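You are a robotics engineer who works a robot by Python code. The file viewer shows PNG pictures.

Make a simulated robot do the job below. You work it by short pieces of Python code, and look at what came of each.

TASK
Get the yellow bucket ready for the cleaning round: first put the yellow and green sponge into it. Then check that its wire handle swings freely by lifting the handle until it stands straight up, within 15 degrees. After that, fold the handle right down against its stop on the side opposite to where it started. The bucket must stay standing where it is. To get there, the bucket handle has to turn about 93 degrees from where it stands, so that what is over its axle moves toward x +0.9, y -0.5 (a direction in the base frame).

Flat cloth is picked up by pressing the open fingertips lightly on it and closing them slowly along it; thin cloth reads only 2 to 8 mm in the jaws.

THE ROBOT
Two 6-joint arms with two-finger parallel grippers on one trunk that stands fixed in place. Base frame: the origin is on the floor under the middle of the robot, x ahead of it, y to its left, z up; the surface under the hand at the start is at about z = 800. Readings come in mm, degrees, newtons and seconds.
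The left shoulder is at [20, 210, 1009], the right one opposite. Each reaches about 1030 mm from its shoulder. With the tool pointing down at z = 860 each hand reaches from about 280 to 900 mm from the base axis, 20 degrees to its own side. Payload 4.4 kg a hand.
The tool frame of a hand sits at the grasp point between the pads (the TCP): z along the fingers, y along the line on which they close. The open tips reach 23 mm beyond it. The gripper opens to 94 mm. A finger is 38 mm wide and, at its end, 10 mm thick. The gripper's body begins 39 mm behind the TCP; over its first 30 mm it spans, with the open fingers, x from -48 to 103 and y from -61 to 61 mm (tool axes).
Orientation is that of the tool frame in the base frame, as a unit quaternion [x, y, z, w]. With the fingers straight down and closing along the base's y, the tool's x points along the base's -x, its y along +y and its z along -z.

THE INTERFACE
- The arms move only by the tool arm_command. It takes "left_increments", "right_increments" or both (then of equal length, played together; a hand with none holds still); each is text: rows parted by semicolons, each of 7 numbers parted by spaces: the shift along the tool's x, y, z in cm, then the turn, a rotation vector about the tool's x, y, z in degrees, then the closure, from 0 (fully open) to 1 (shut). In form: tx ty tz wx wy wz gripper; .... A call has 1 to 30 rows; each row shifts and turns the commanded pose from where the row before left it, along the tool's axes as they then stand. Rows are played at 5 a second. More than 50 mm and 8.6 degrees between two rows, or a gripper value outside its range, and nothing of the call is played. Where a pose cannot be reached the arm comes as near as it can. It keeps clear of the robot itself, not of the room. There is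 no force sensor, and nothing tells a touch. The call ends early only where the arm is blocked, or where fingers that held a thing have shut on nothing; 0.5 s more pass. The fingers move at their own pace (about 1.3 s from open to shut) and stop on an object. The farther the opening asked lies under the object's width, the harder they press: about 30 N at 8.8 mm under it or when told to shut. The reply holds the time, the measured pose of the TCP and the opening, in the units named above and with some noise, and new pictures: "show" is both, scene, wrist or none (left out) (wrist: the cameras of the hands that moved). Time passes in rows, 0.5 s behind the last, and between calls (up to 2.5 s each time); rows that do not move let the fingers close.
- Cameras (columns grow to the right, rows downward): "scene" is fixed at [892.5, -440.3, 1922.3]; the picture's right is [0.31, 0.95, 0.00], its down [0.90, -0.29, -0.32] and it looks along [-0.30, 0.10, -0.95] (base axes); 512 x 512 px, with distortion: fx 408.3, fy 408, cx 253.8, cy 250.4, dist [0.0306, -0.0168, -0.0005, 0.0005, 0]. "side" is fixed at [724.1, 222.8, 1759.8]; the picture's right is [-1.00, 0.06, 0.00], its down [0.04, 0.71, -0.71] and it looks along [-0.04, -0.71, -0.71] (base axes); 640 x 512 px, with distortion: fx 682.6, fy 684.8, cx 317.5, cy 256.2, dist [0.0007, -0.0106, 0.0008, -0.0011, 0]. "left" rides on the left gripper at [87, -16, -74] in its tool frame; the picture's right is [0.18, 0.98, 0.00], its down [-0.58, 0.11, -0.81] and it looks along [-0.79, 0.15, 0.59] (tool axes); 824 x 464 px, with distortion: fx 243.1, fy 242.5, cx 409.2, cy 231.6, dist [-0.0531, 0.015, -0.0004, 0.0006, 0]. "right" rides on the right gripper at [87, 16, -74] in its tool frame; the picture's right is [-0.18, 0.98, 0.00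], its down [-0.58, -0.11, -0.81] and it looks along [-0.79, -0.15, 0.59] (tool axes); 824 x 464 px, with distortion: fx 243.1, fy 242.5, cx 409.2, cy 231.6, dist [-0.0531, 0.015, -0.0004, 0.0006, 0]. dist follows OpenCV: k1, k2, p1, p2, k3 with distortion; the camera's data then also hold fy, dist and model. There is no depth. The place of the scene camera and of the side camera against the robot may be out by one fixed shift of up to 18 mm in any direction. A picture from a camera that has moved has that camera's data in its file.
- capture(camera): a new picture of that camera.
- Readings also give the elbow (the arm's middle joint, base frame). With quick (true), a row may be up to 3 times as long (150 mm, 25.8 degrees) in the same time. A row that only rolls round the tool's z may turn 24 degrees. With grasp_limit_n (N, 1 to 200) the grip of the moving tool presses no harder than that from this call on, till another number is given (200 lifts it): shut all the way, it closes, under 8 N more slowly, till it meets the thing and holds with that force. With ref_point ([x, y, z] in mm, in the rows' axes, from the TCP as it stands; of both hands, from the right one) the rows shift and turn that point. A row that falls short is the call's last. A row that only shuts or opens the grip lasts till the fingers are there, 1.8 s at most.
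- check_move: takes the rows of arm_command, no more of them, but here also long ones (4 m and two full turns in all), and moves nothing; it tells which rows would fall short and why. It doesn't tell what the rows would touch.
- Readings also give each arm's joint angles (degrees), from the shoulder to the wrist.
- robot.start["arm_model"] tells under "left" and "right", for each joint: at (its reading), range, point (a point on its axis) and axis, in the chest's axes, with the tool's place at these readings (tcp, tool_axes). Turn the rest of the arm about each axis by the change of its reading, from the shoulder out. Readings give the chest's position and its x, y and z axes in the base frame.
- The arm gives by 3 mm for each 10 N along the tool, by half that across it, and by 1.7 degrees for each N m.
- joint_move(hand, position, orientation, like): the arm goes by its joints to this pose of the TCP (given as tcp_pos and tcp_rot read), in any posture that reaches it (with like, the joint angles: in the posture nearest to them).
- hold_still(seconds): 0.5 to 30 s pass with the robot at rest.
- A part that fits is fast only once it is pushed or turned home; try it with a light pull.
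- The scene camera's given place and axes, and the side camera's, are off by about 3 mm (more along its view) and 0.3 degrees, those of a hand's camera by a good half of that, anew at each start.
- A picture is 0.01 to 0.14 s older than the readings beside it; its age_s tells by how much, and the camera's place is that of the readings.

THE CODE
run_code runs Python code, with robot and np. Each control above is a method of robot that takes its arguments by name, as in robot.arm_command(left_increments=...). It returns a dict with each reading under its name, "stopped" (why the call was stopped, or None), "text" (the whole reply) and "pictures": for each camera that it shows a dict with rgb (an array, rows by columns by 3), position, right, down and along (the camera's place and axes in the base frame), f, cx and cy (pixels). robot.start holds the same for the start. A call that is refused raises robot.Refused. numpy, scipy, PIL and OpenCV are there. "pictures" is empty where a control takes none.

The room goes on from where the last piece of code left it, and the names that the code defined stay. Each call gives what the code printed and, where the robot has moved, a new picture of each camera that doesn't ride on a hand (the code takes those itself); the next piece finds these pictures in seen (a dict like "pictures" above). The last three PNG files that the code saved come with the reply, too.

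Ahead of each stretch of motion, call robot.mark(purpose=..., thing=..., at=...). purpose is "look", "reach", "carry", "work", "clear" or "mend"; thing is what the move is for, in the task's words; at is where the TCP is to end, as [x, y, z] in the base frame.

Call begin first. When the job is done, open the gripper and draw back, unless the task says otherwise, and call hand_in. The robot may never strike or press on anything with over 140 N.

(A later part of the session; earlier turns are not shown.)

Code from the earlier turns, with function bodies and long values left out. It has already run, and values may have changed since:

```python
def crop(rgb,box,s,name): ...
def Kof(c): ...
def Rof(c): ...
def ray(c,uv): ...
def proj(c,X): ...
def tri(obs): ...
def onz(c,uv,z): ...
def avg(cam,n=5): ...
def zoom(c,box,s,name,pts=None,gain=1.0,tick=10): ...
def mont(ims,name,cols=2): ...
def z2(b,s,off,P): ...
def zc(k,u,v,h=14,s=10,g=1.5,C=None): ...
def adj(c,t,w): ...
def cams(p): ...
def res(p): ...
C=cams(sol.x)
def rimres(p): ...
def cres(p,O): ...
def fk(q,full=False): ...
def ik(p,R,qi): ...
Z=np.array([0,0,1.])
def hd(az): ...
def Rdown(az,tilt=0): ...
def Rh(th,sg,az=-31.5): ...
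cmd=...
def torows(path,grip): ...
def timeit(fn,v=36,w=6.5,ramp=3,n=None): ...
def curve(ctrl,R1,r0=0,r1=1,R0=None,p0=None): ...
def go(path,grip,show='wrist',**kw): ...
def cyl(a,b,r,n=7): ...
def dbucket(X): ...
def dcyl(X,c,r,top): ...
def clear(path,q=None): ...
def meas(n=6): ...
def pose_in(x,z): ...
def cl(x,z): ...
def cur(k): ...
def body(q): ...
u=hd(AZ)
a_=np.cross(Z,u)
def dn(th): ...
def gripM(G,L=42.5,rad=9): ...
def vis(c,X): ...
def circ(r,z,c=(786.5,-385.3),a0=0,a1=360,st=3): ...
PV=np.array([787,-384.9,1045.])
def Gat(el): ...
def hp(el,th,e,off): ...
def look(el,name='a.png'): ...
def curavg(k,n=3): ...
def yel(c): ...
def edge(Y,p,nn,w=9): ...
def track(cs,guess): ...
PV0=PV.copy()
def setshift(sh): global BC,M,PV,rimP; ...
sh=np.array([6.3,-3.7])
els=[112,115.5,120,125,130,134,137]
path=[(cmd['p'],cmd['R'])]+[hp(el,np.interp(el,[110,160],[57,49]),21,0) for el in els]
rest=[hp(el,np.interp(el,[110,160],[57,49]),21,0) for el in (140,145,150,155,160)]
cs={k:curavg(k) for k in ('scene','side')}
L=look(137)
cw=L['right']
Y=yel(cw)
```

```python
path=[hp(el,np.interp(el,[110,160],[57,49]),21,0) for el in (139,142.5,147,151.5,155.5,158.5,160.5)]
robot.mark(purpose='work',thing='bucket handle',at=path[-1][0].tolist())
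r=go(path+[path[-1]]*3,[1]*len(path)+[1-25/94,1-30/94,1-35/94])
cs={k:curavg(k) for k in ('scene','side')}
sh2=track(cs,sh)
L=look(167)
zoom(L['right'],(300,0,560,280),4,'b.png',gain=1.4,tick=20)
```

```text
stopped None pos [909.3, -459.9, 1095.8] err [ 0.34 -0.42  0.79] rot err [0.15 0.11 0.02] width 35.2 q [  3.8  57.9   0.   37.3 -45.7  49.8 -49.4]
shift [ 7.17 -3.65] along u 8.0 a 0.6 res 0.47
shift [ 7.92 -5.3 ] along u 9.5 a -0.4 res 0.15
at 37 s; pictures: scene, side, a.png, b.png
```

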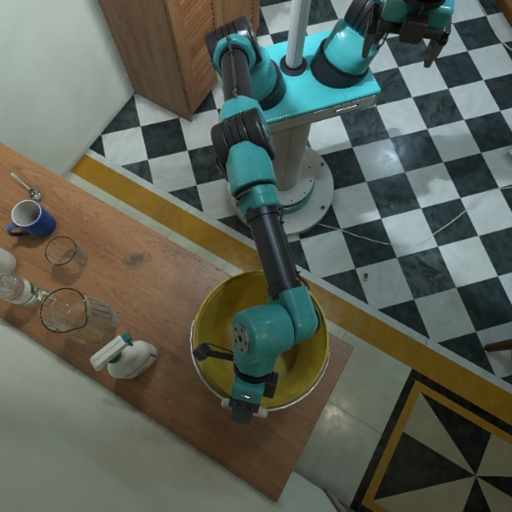

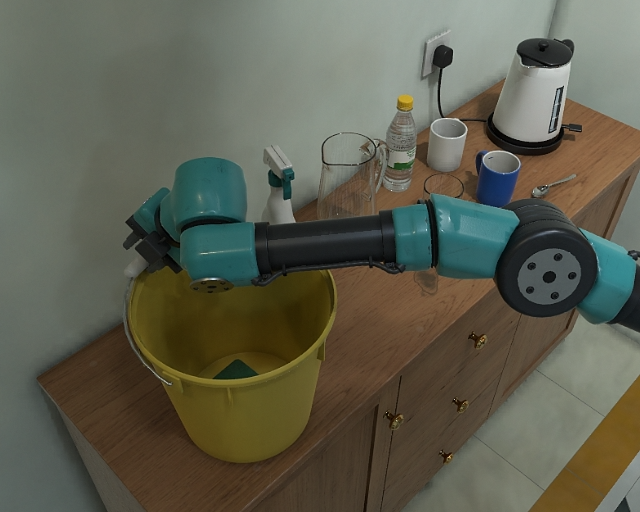

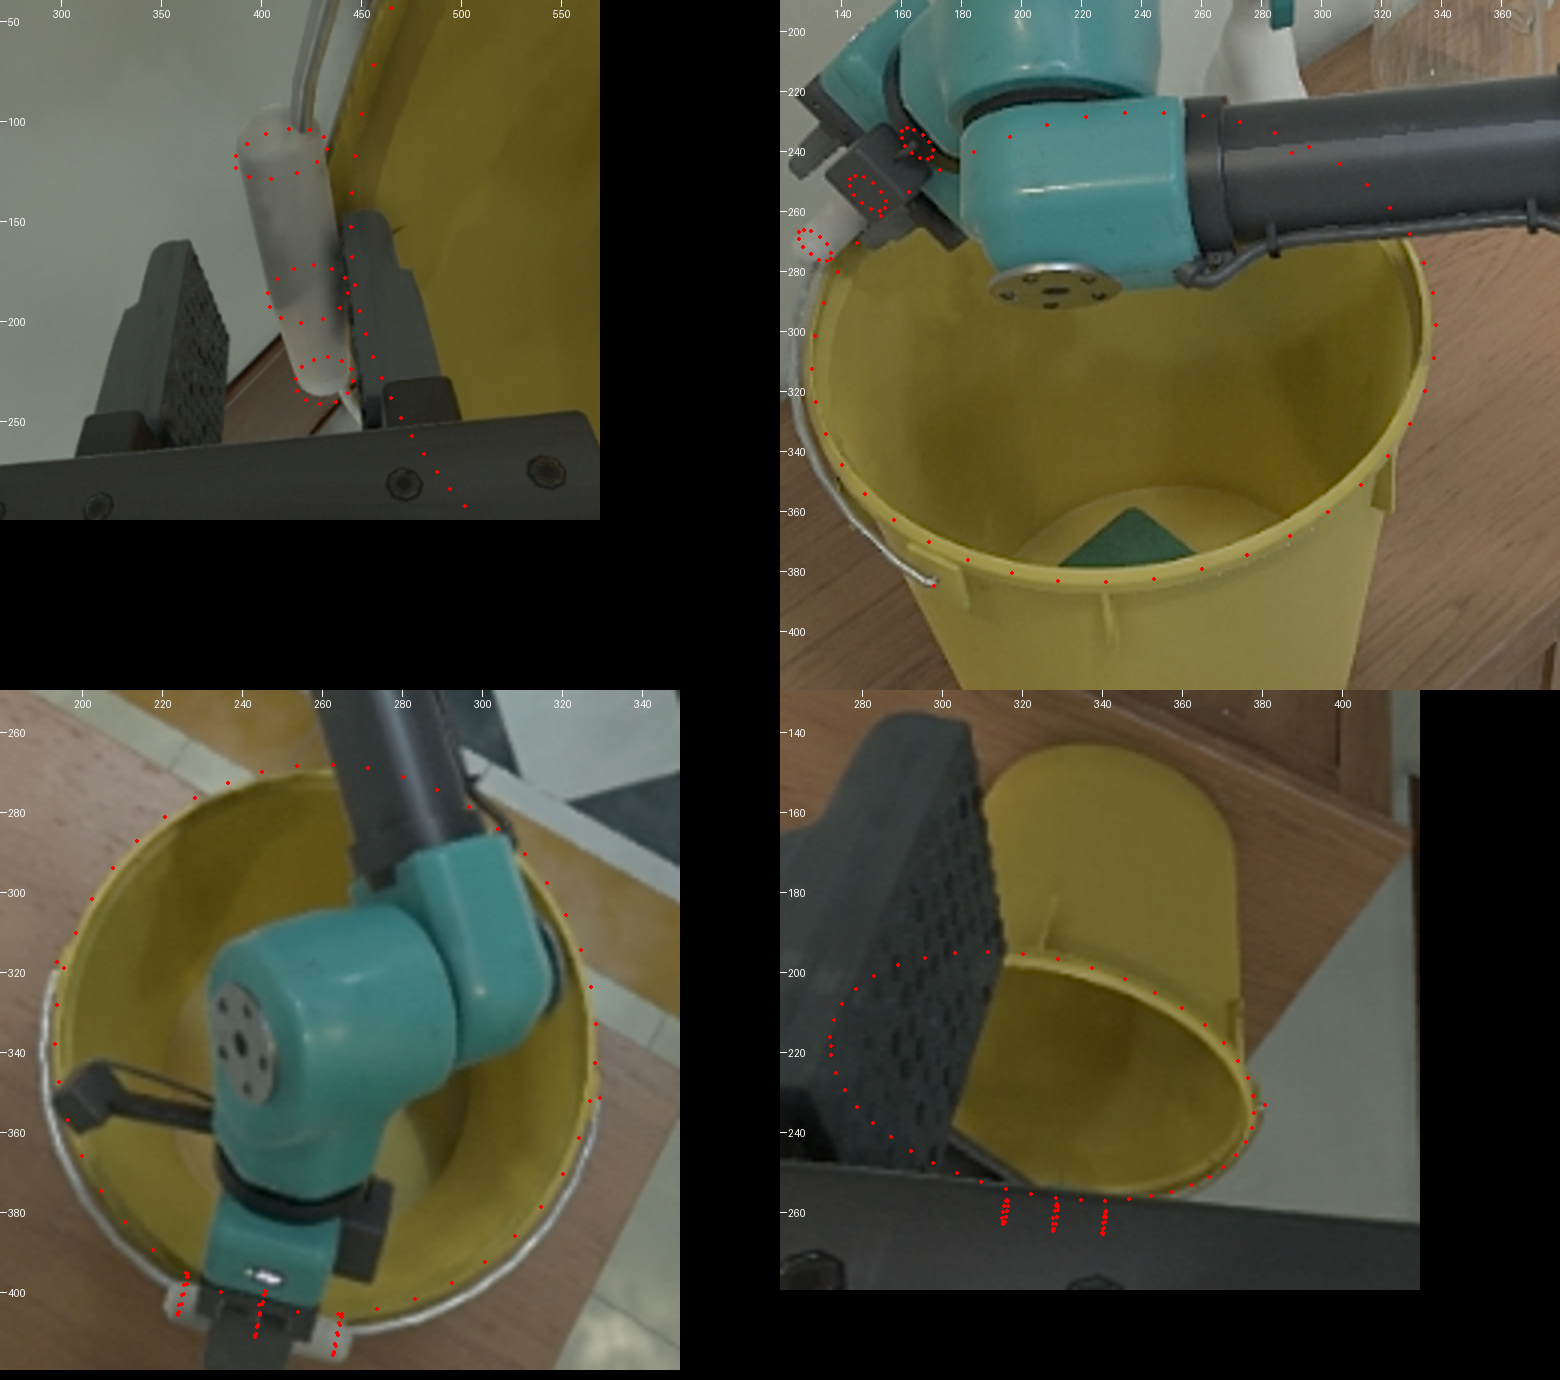

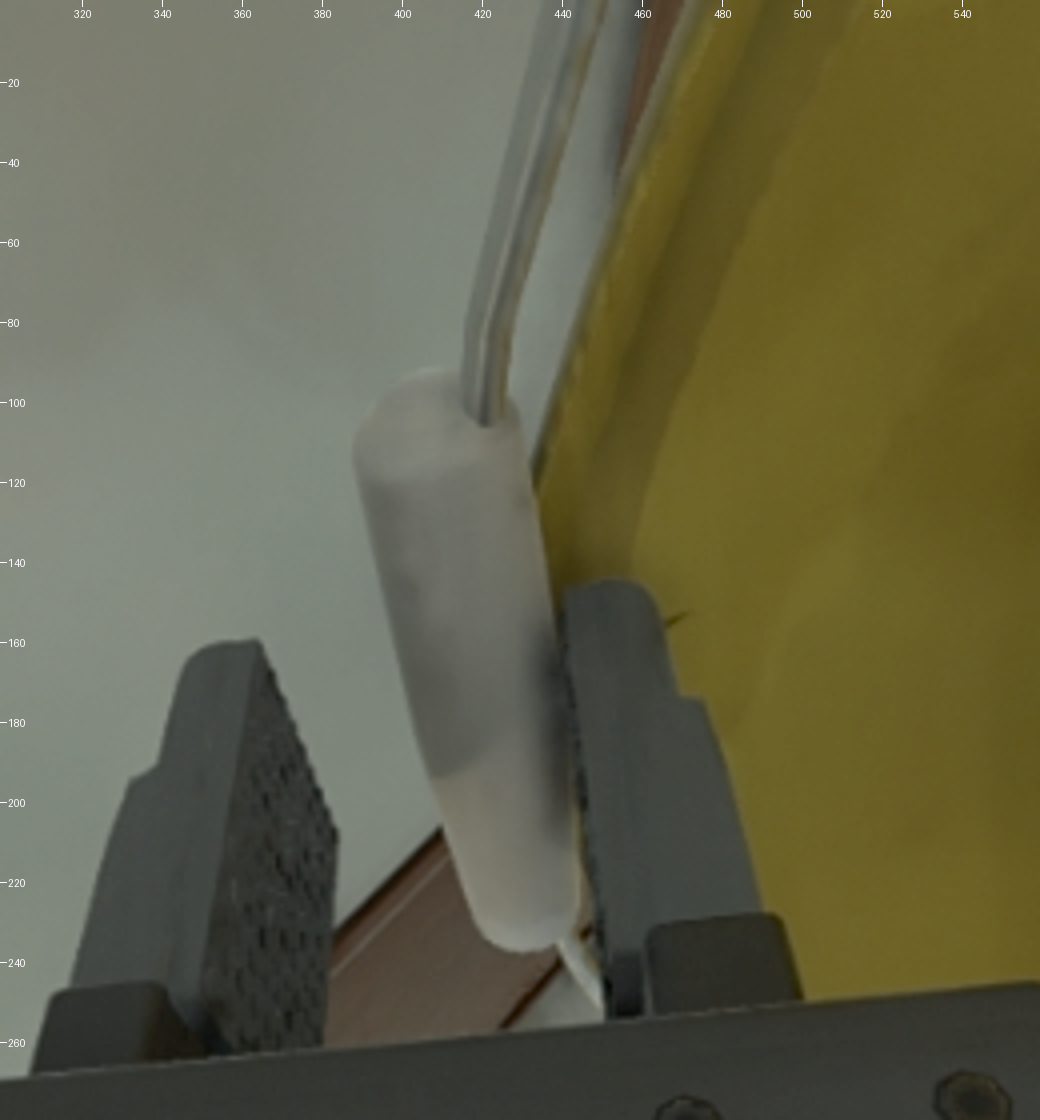

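```python
sh=np.array([7.7,-4.9]);setshift(sh)
d,n=dn(49)
BK=cmd['p']-36*d-4*n
robot.mark(purpose='clear',thing='bucket handle',at=BK.tolist())
path=timeit(curve([BK],Rh(49,-1)),v=11,ramp=2)
r=go(path,1-35/94)
cs={k:curavg(k) for k in ('scene','side')}
sh2=track(cs,sh)
L=look(169)
zoom(L['right'],(300,0,560,280),4,'b.png',gain=1.4,tick=20)
```

```text
stopped None pos [886.6, -445.5, 1120.3] err [0.35 0.06 0.74] rot err [0.15 0.11 0.02] width 34.9 q [  2.6  51.1   0.   49.  -49.5  47.3 -43.5]
shift [ 7.89 -4.63] along u 9.1 a 0.2 res 0.74
shift [ 8.1  -5.23] along u 9.6 a -0.2 res 0.25
at 38 s; pictures: scene, side, a.png, b.png
```

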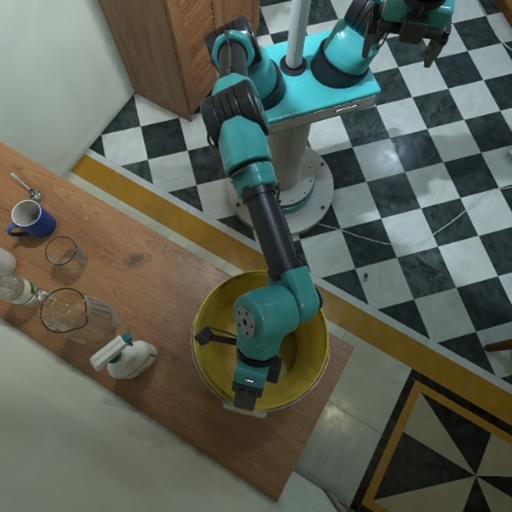

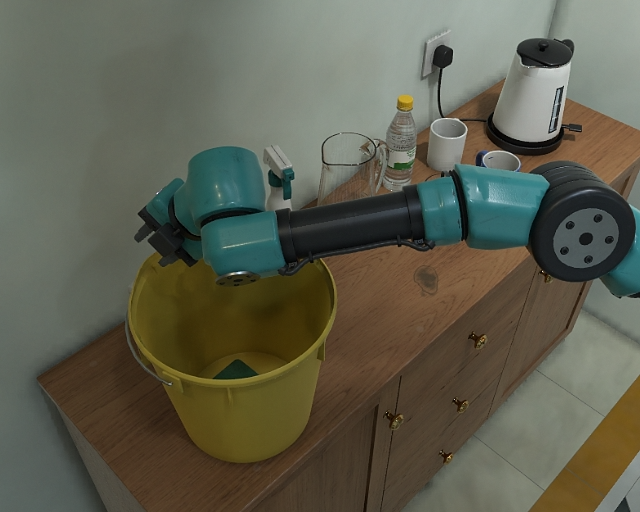

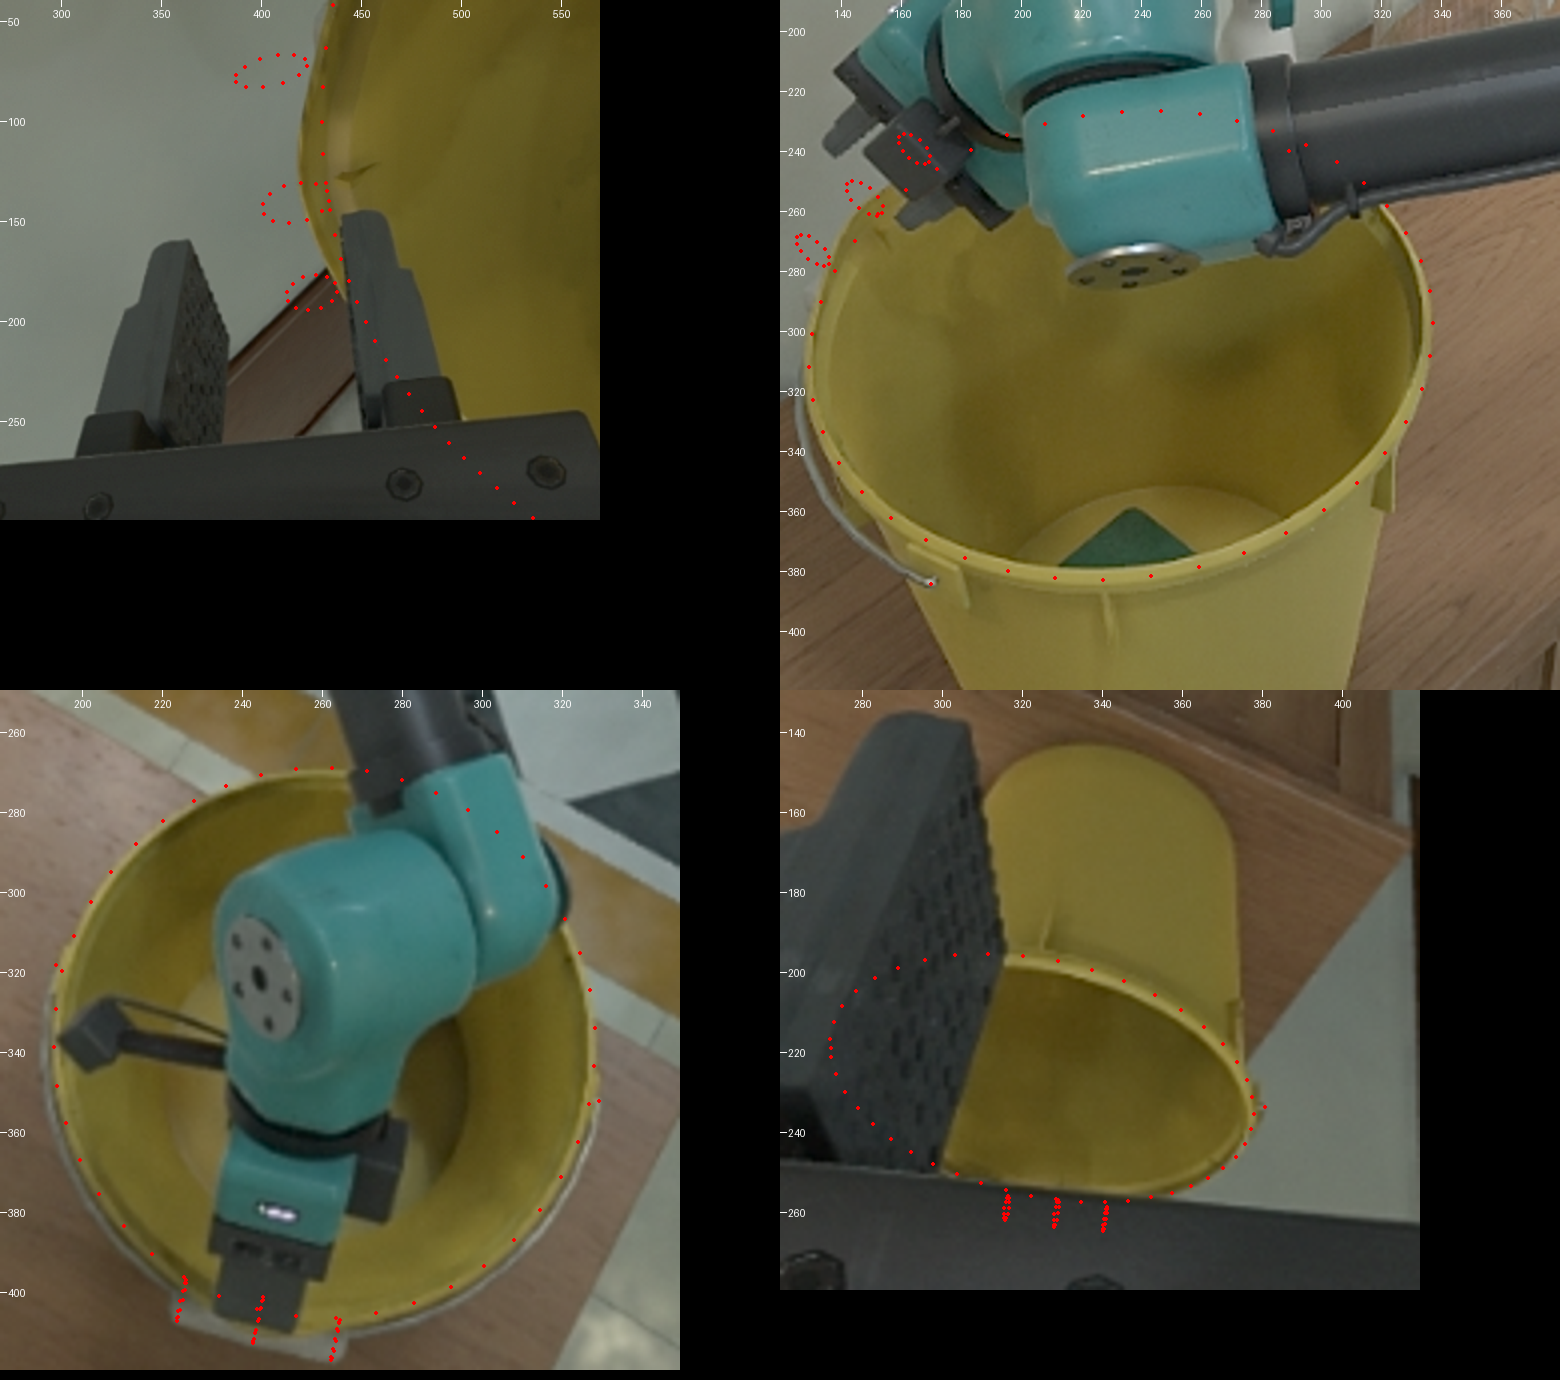

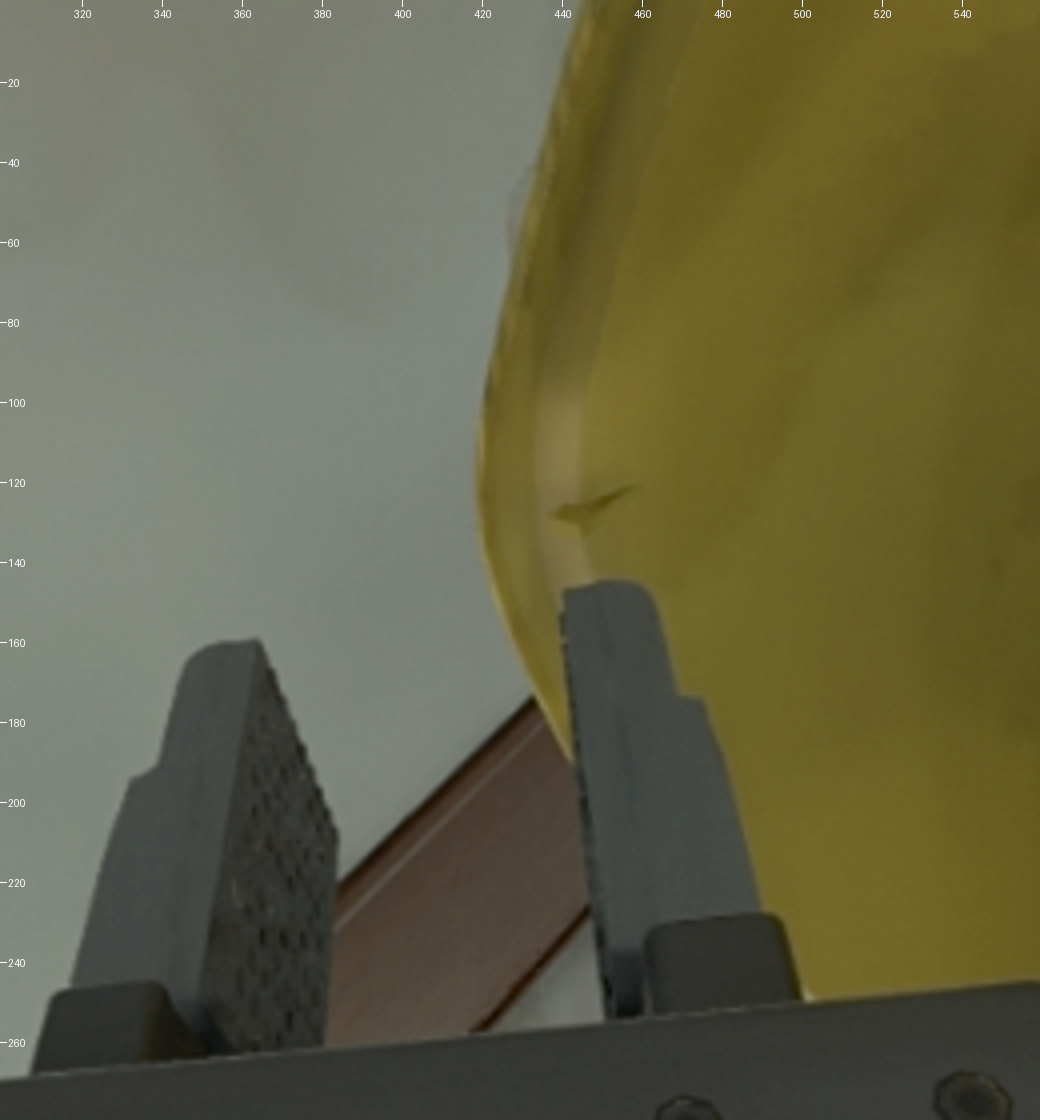

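```python
RH=144.7
# wire shape from the start picture (side camera), in the handle's plane
w0=z2((120,210),4,(0,0),[(226,712),(280,737),(350,757),(420,766),(480,767),(550,760),(620,743),(690,716),(750,683),(778,660)])
def plane(el):
    e=np.radians(el);return -u*np.cos(e)+Z*np.sin(e),u*np.sin(e)+Z*np.cos(e)
rad,nr=plane(-2.9);W=[]
for uv in w0:
    o,dd=ray(C['side'],uv);X=o+dd*((PV0-o)@nr)/(dd@nr)-PV0;W.append((X@rad,X@a_))
W=np.array(W)
cd=curavg('side',5);cw=avg('right',4);ims=[]
for el in (178,183,188):
    rad,_=plane(el);X=np.r_[PV+np.outer(W[:,0],rad)+np.outer(W[:,1],a_),gripM(Gat(el),38,9.3)]
    ims.append(zoom(cd,(115,270,190,395),6,None,proj(cd,X),gain=1.7))
for el in (178,183,188):
    ims.append(zoom(cw,(400,15,475,100),6,None,proj(cw,gripM(Gat(el),38,9.3)),gain=1.2))
mont(ims,'a.png',3)
```

```text
at 38 s; pictures: a.png
```

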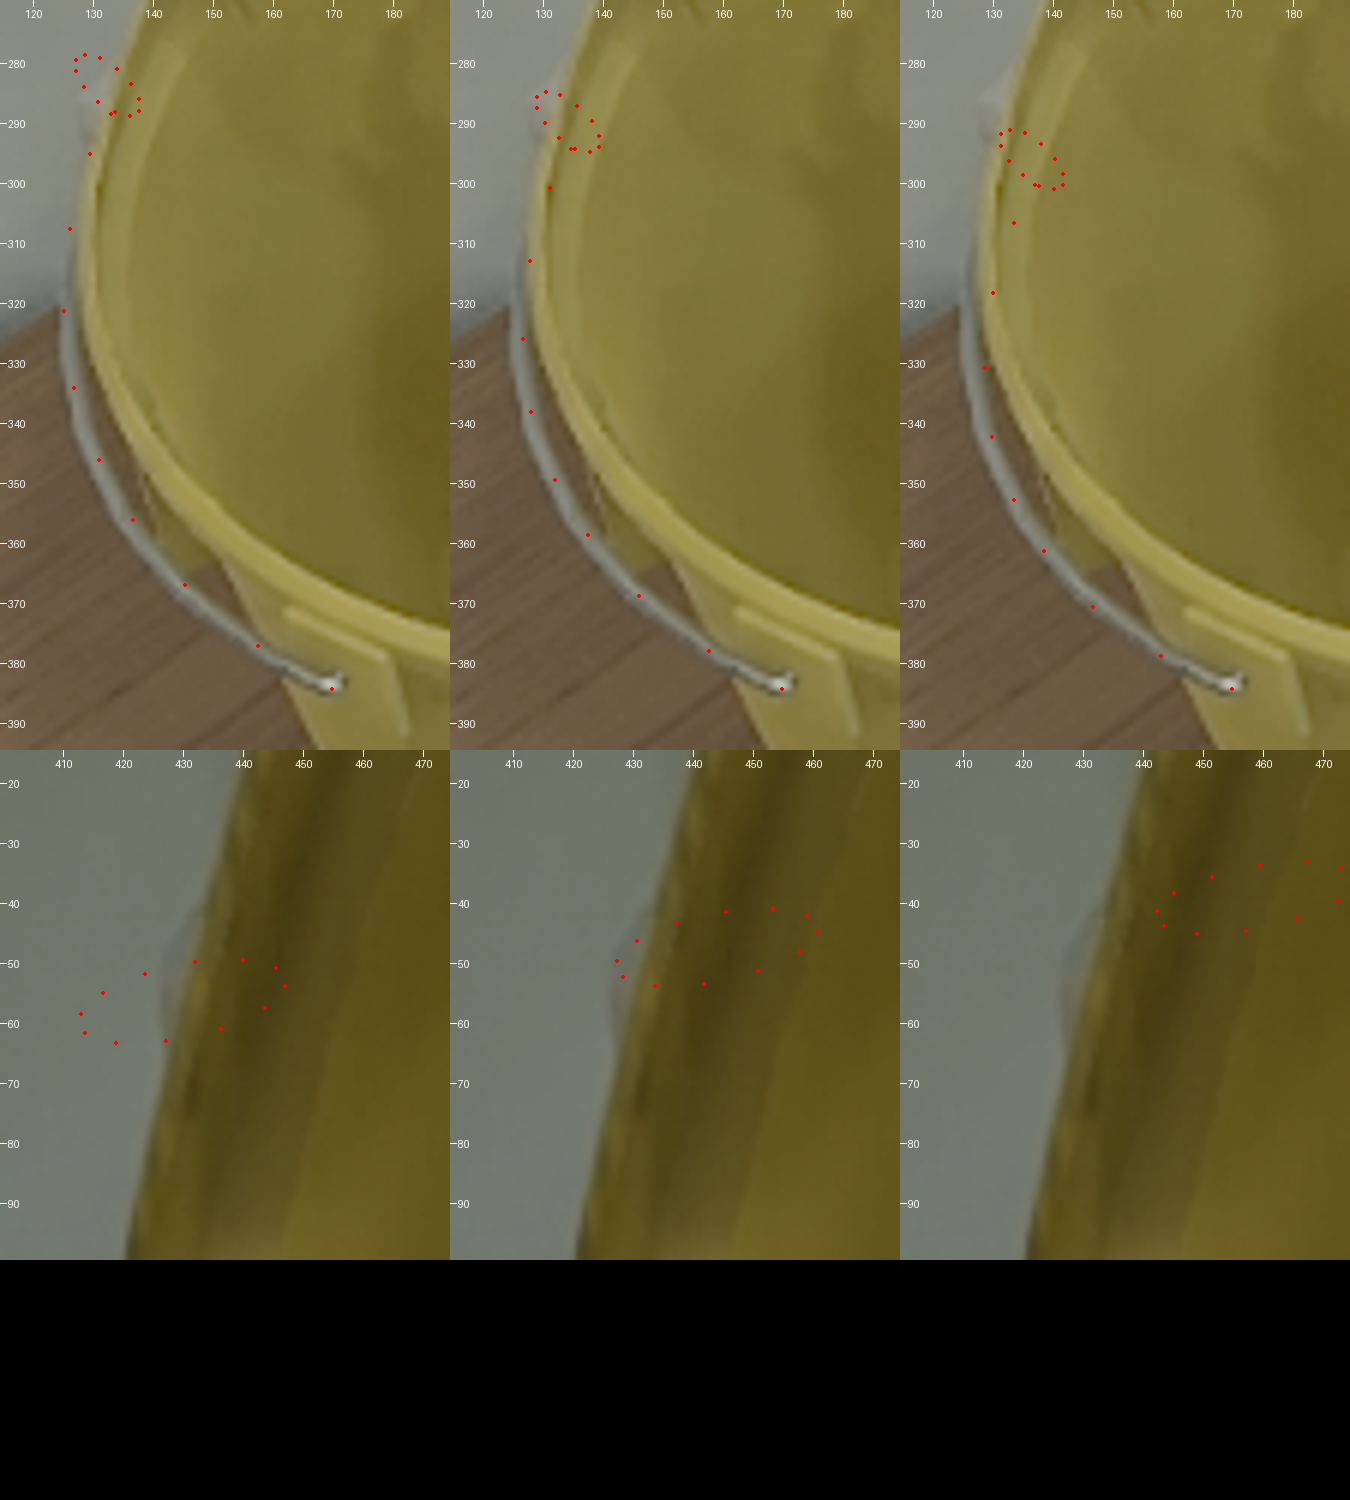

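```python
END=cmd['p']-240*u+125*Z
robot.mark(purpose='clear',thing='bucket handle',at=END.tolist())
path=timeit(curve([cmd['p']-130*d,END],Rh(49,-1)),v=36,ramp=3)
r=go(path,np.interp(np.arange(len(path)),[0,6],[1-35/94,0]),grasp_limit_n=200)
cs={k:curavg(k) for k in ('scene','side')}
sh2=track(cs,sh)
rad,_=plane(183);X=np.r_[PV+np.outer(W[:,0],rad)+np.outer(W[:,1],a_),gripM(Gat(183),38,9.3)]
mont([zoom(cs['side'],(110,210,360,480),3,None,proj(cs['side'],X),gain=1.5,tick=20),zoom(cs['scene'],(180,255,345,425),5,None,proj(cs['scene'],X),gain=1.3,tick=20)],'a.png')
```

```text
stopped None pos [681.1, -320.0, 1244.6] err [-0.52  0.16  0.04] rot err [ 0.09  0.11 -0.26] width 93.7 q [-11.4  18.6   0.   97.  -63.1  49.9 -16.9]
shift [ 8.06 -4.73] along u 9.3 a 0.2 res 0.55
shift [ 8.23 -5.3 ] along u 9.8 a -0.2 res 0.30
at 40 s; pictures: scene, side, a.png
```

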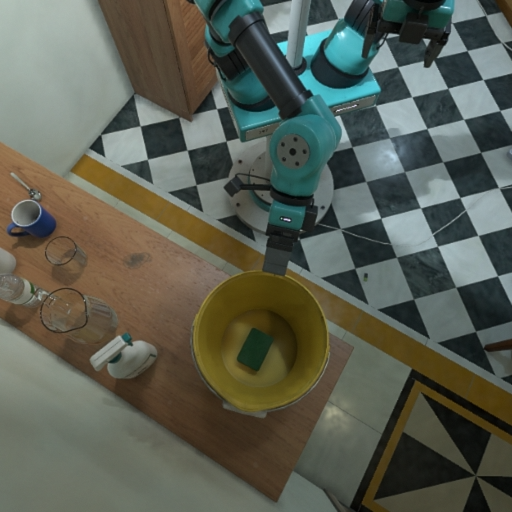

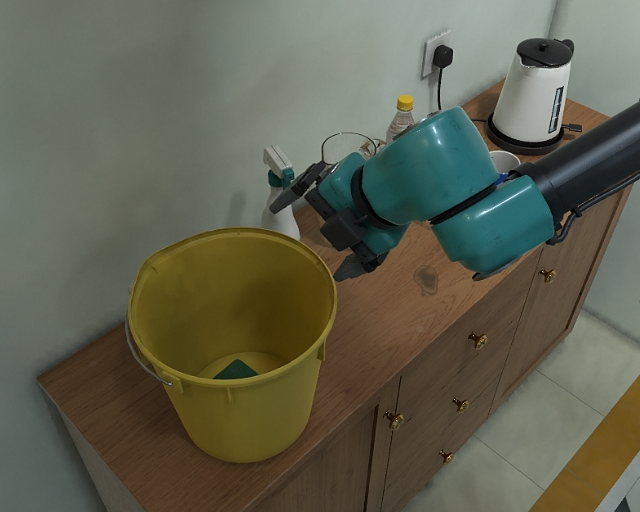

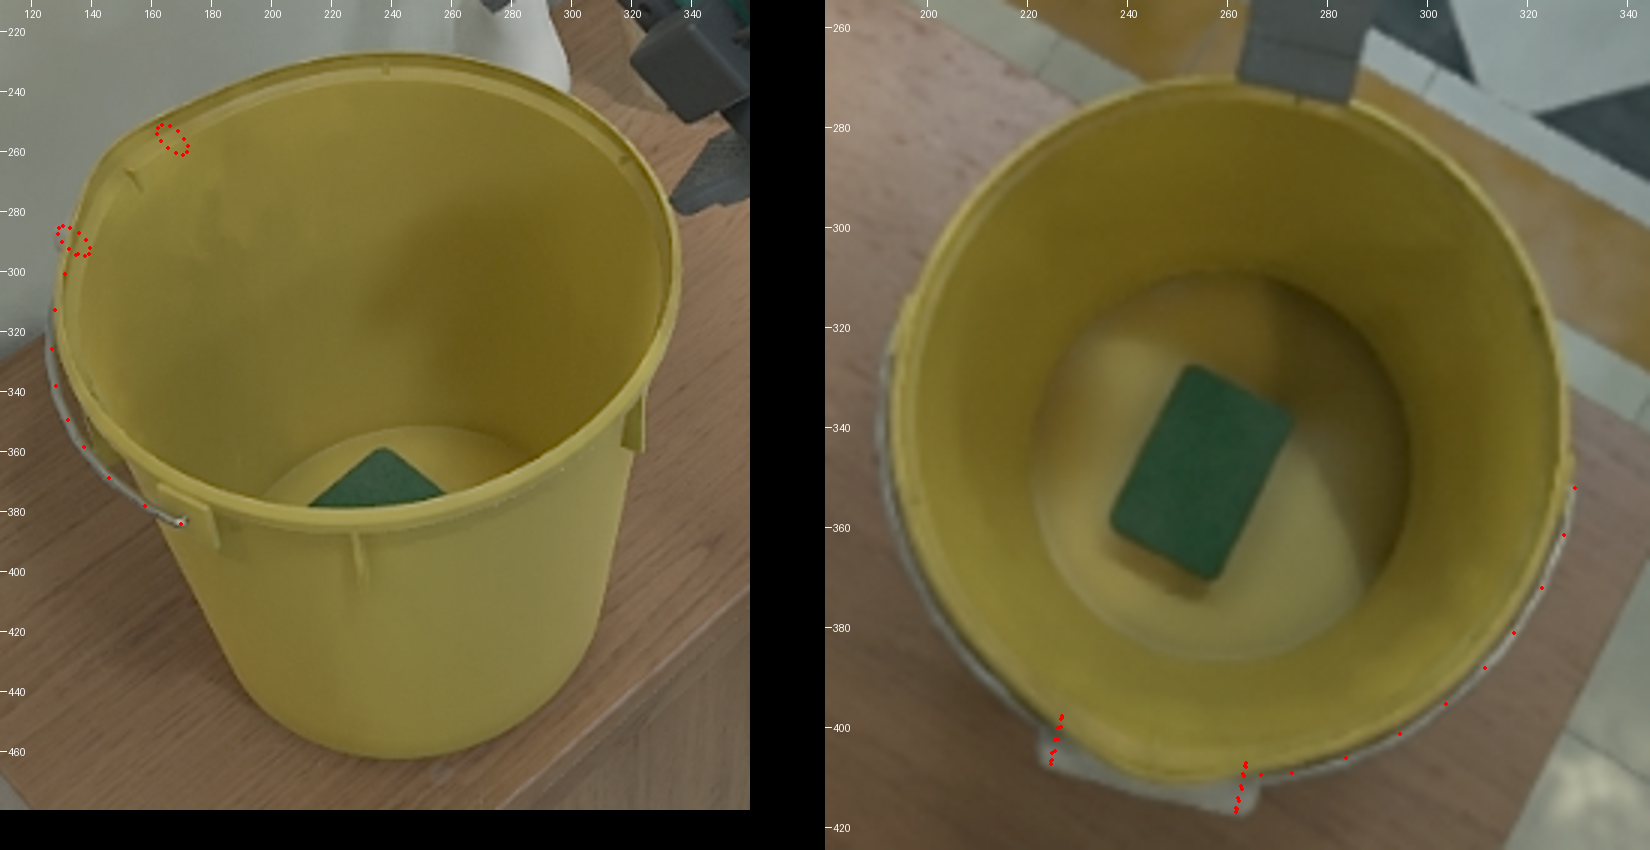

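Request:
hand_in()

```text
Handed in.
```

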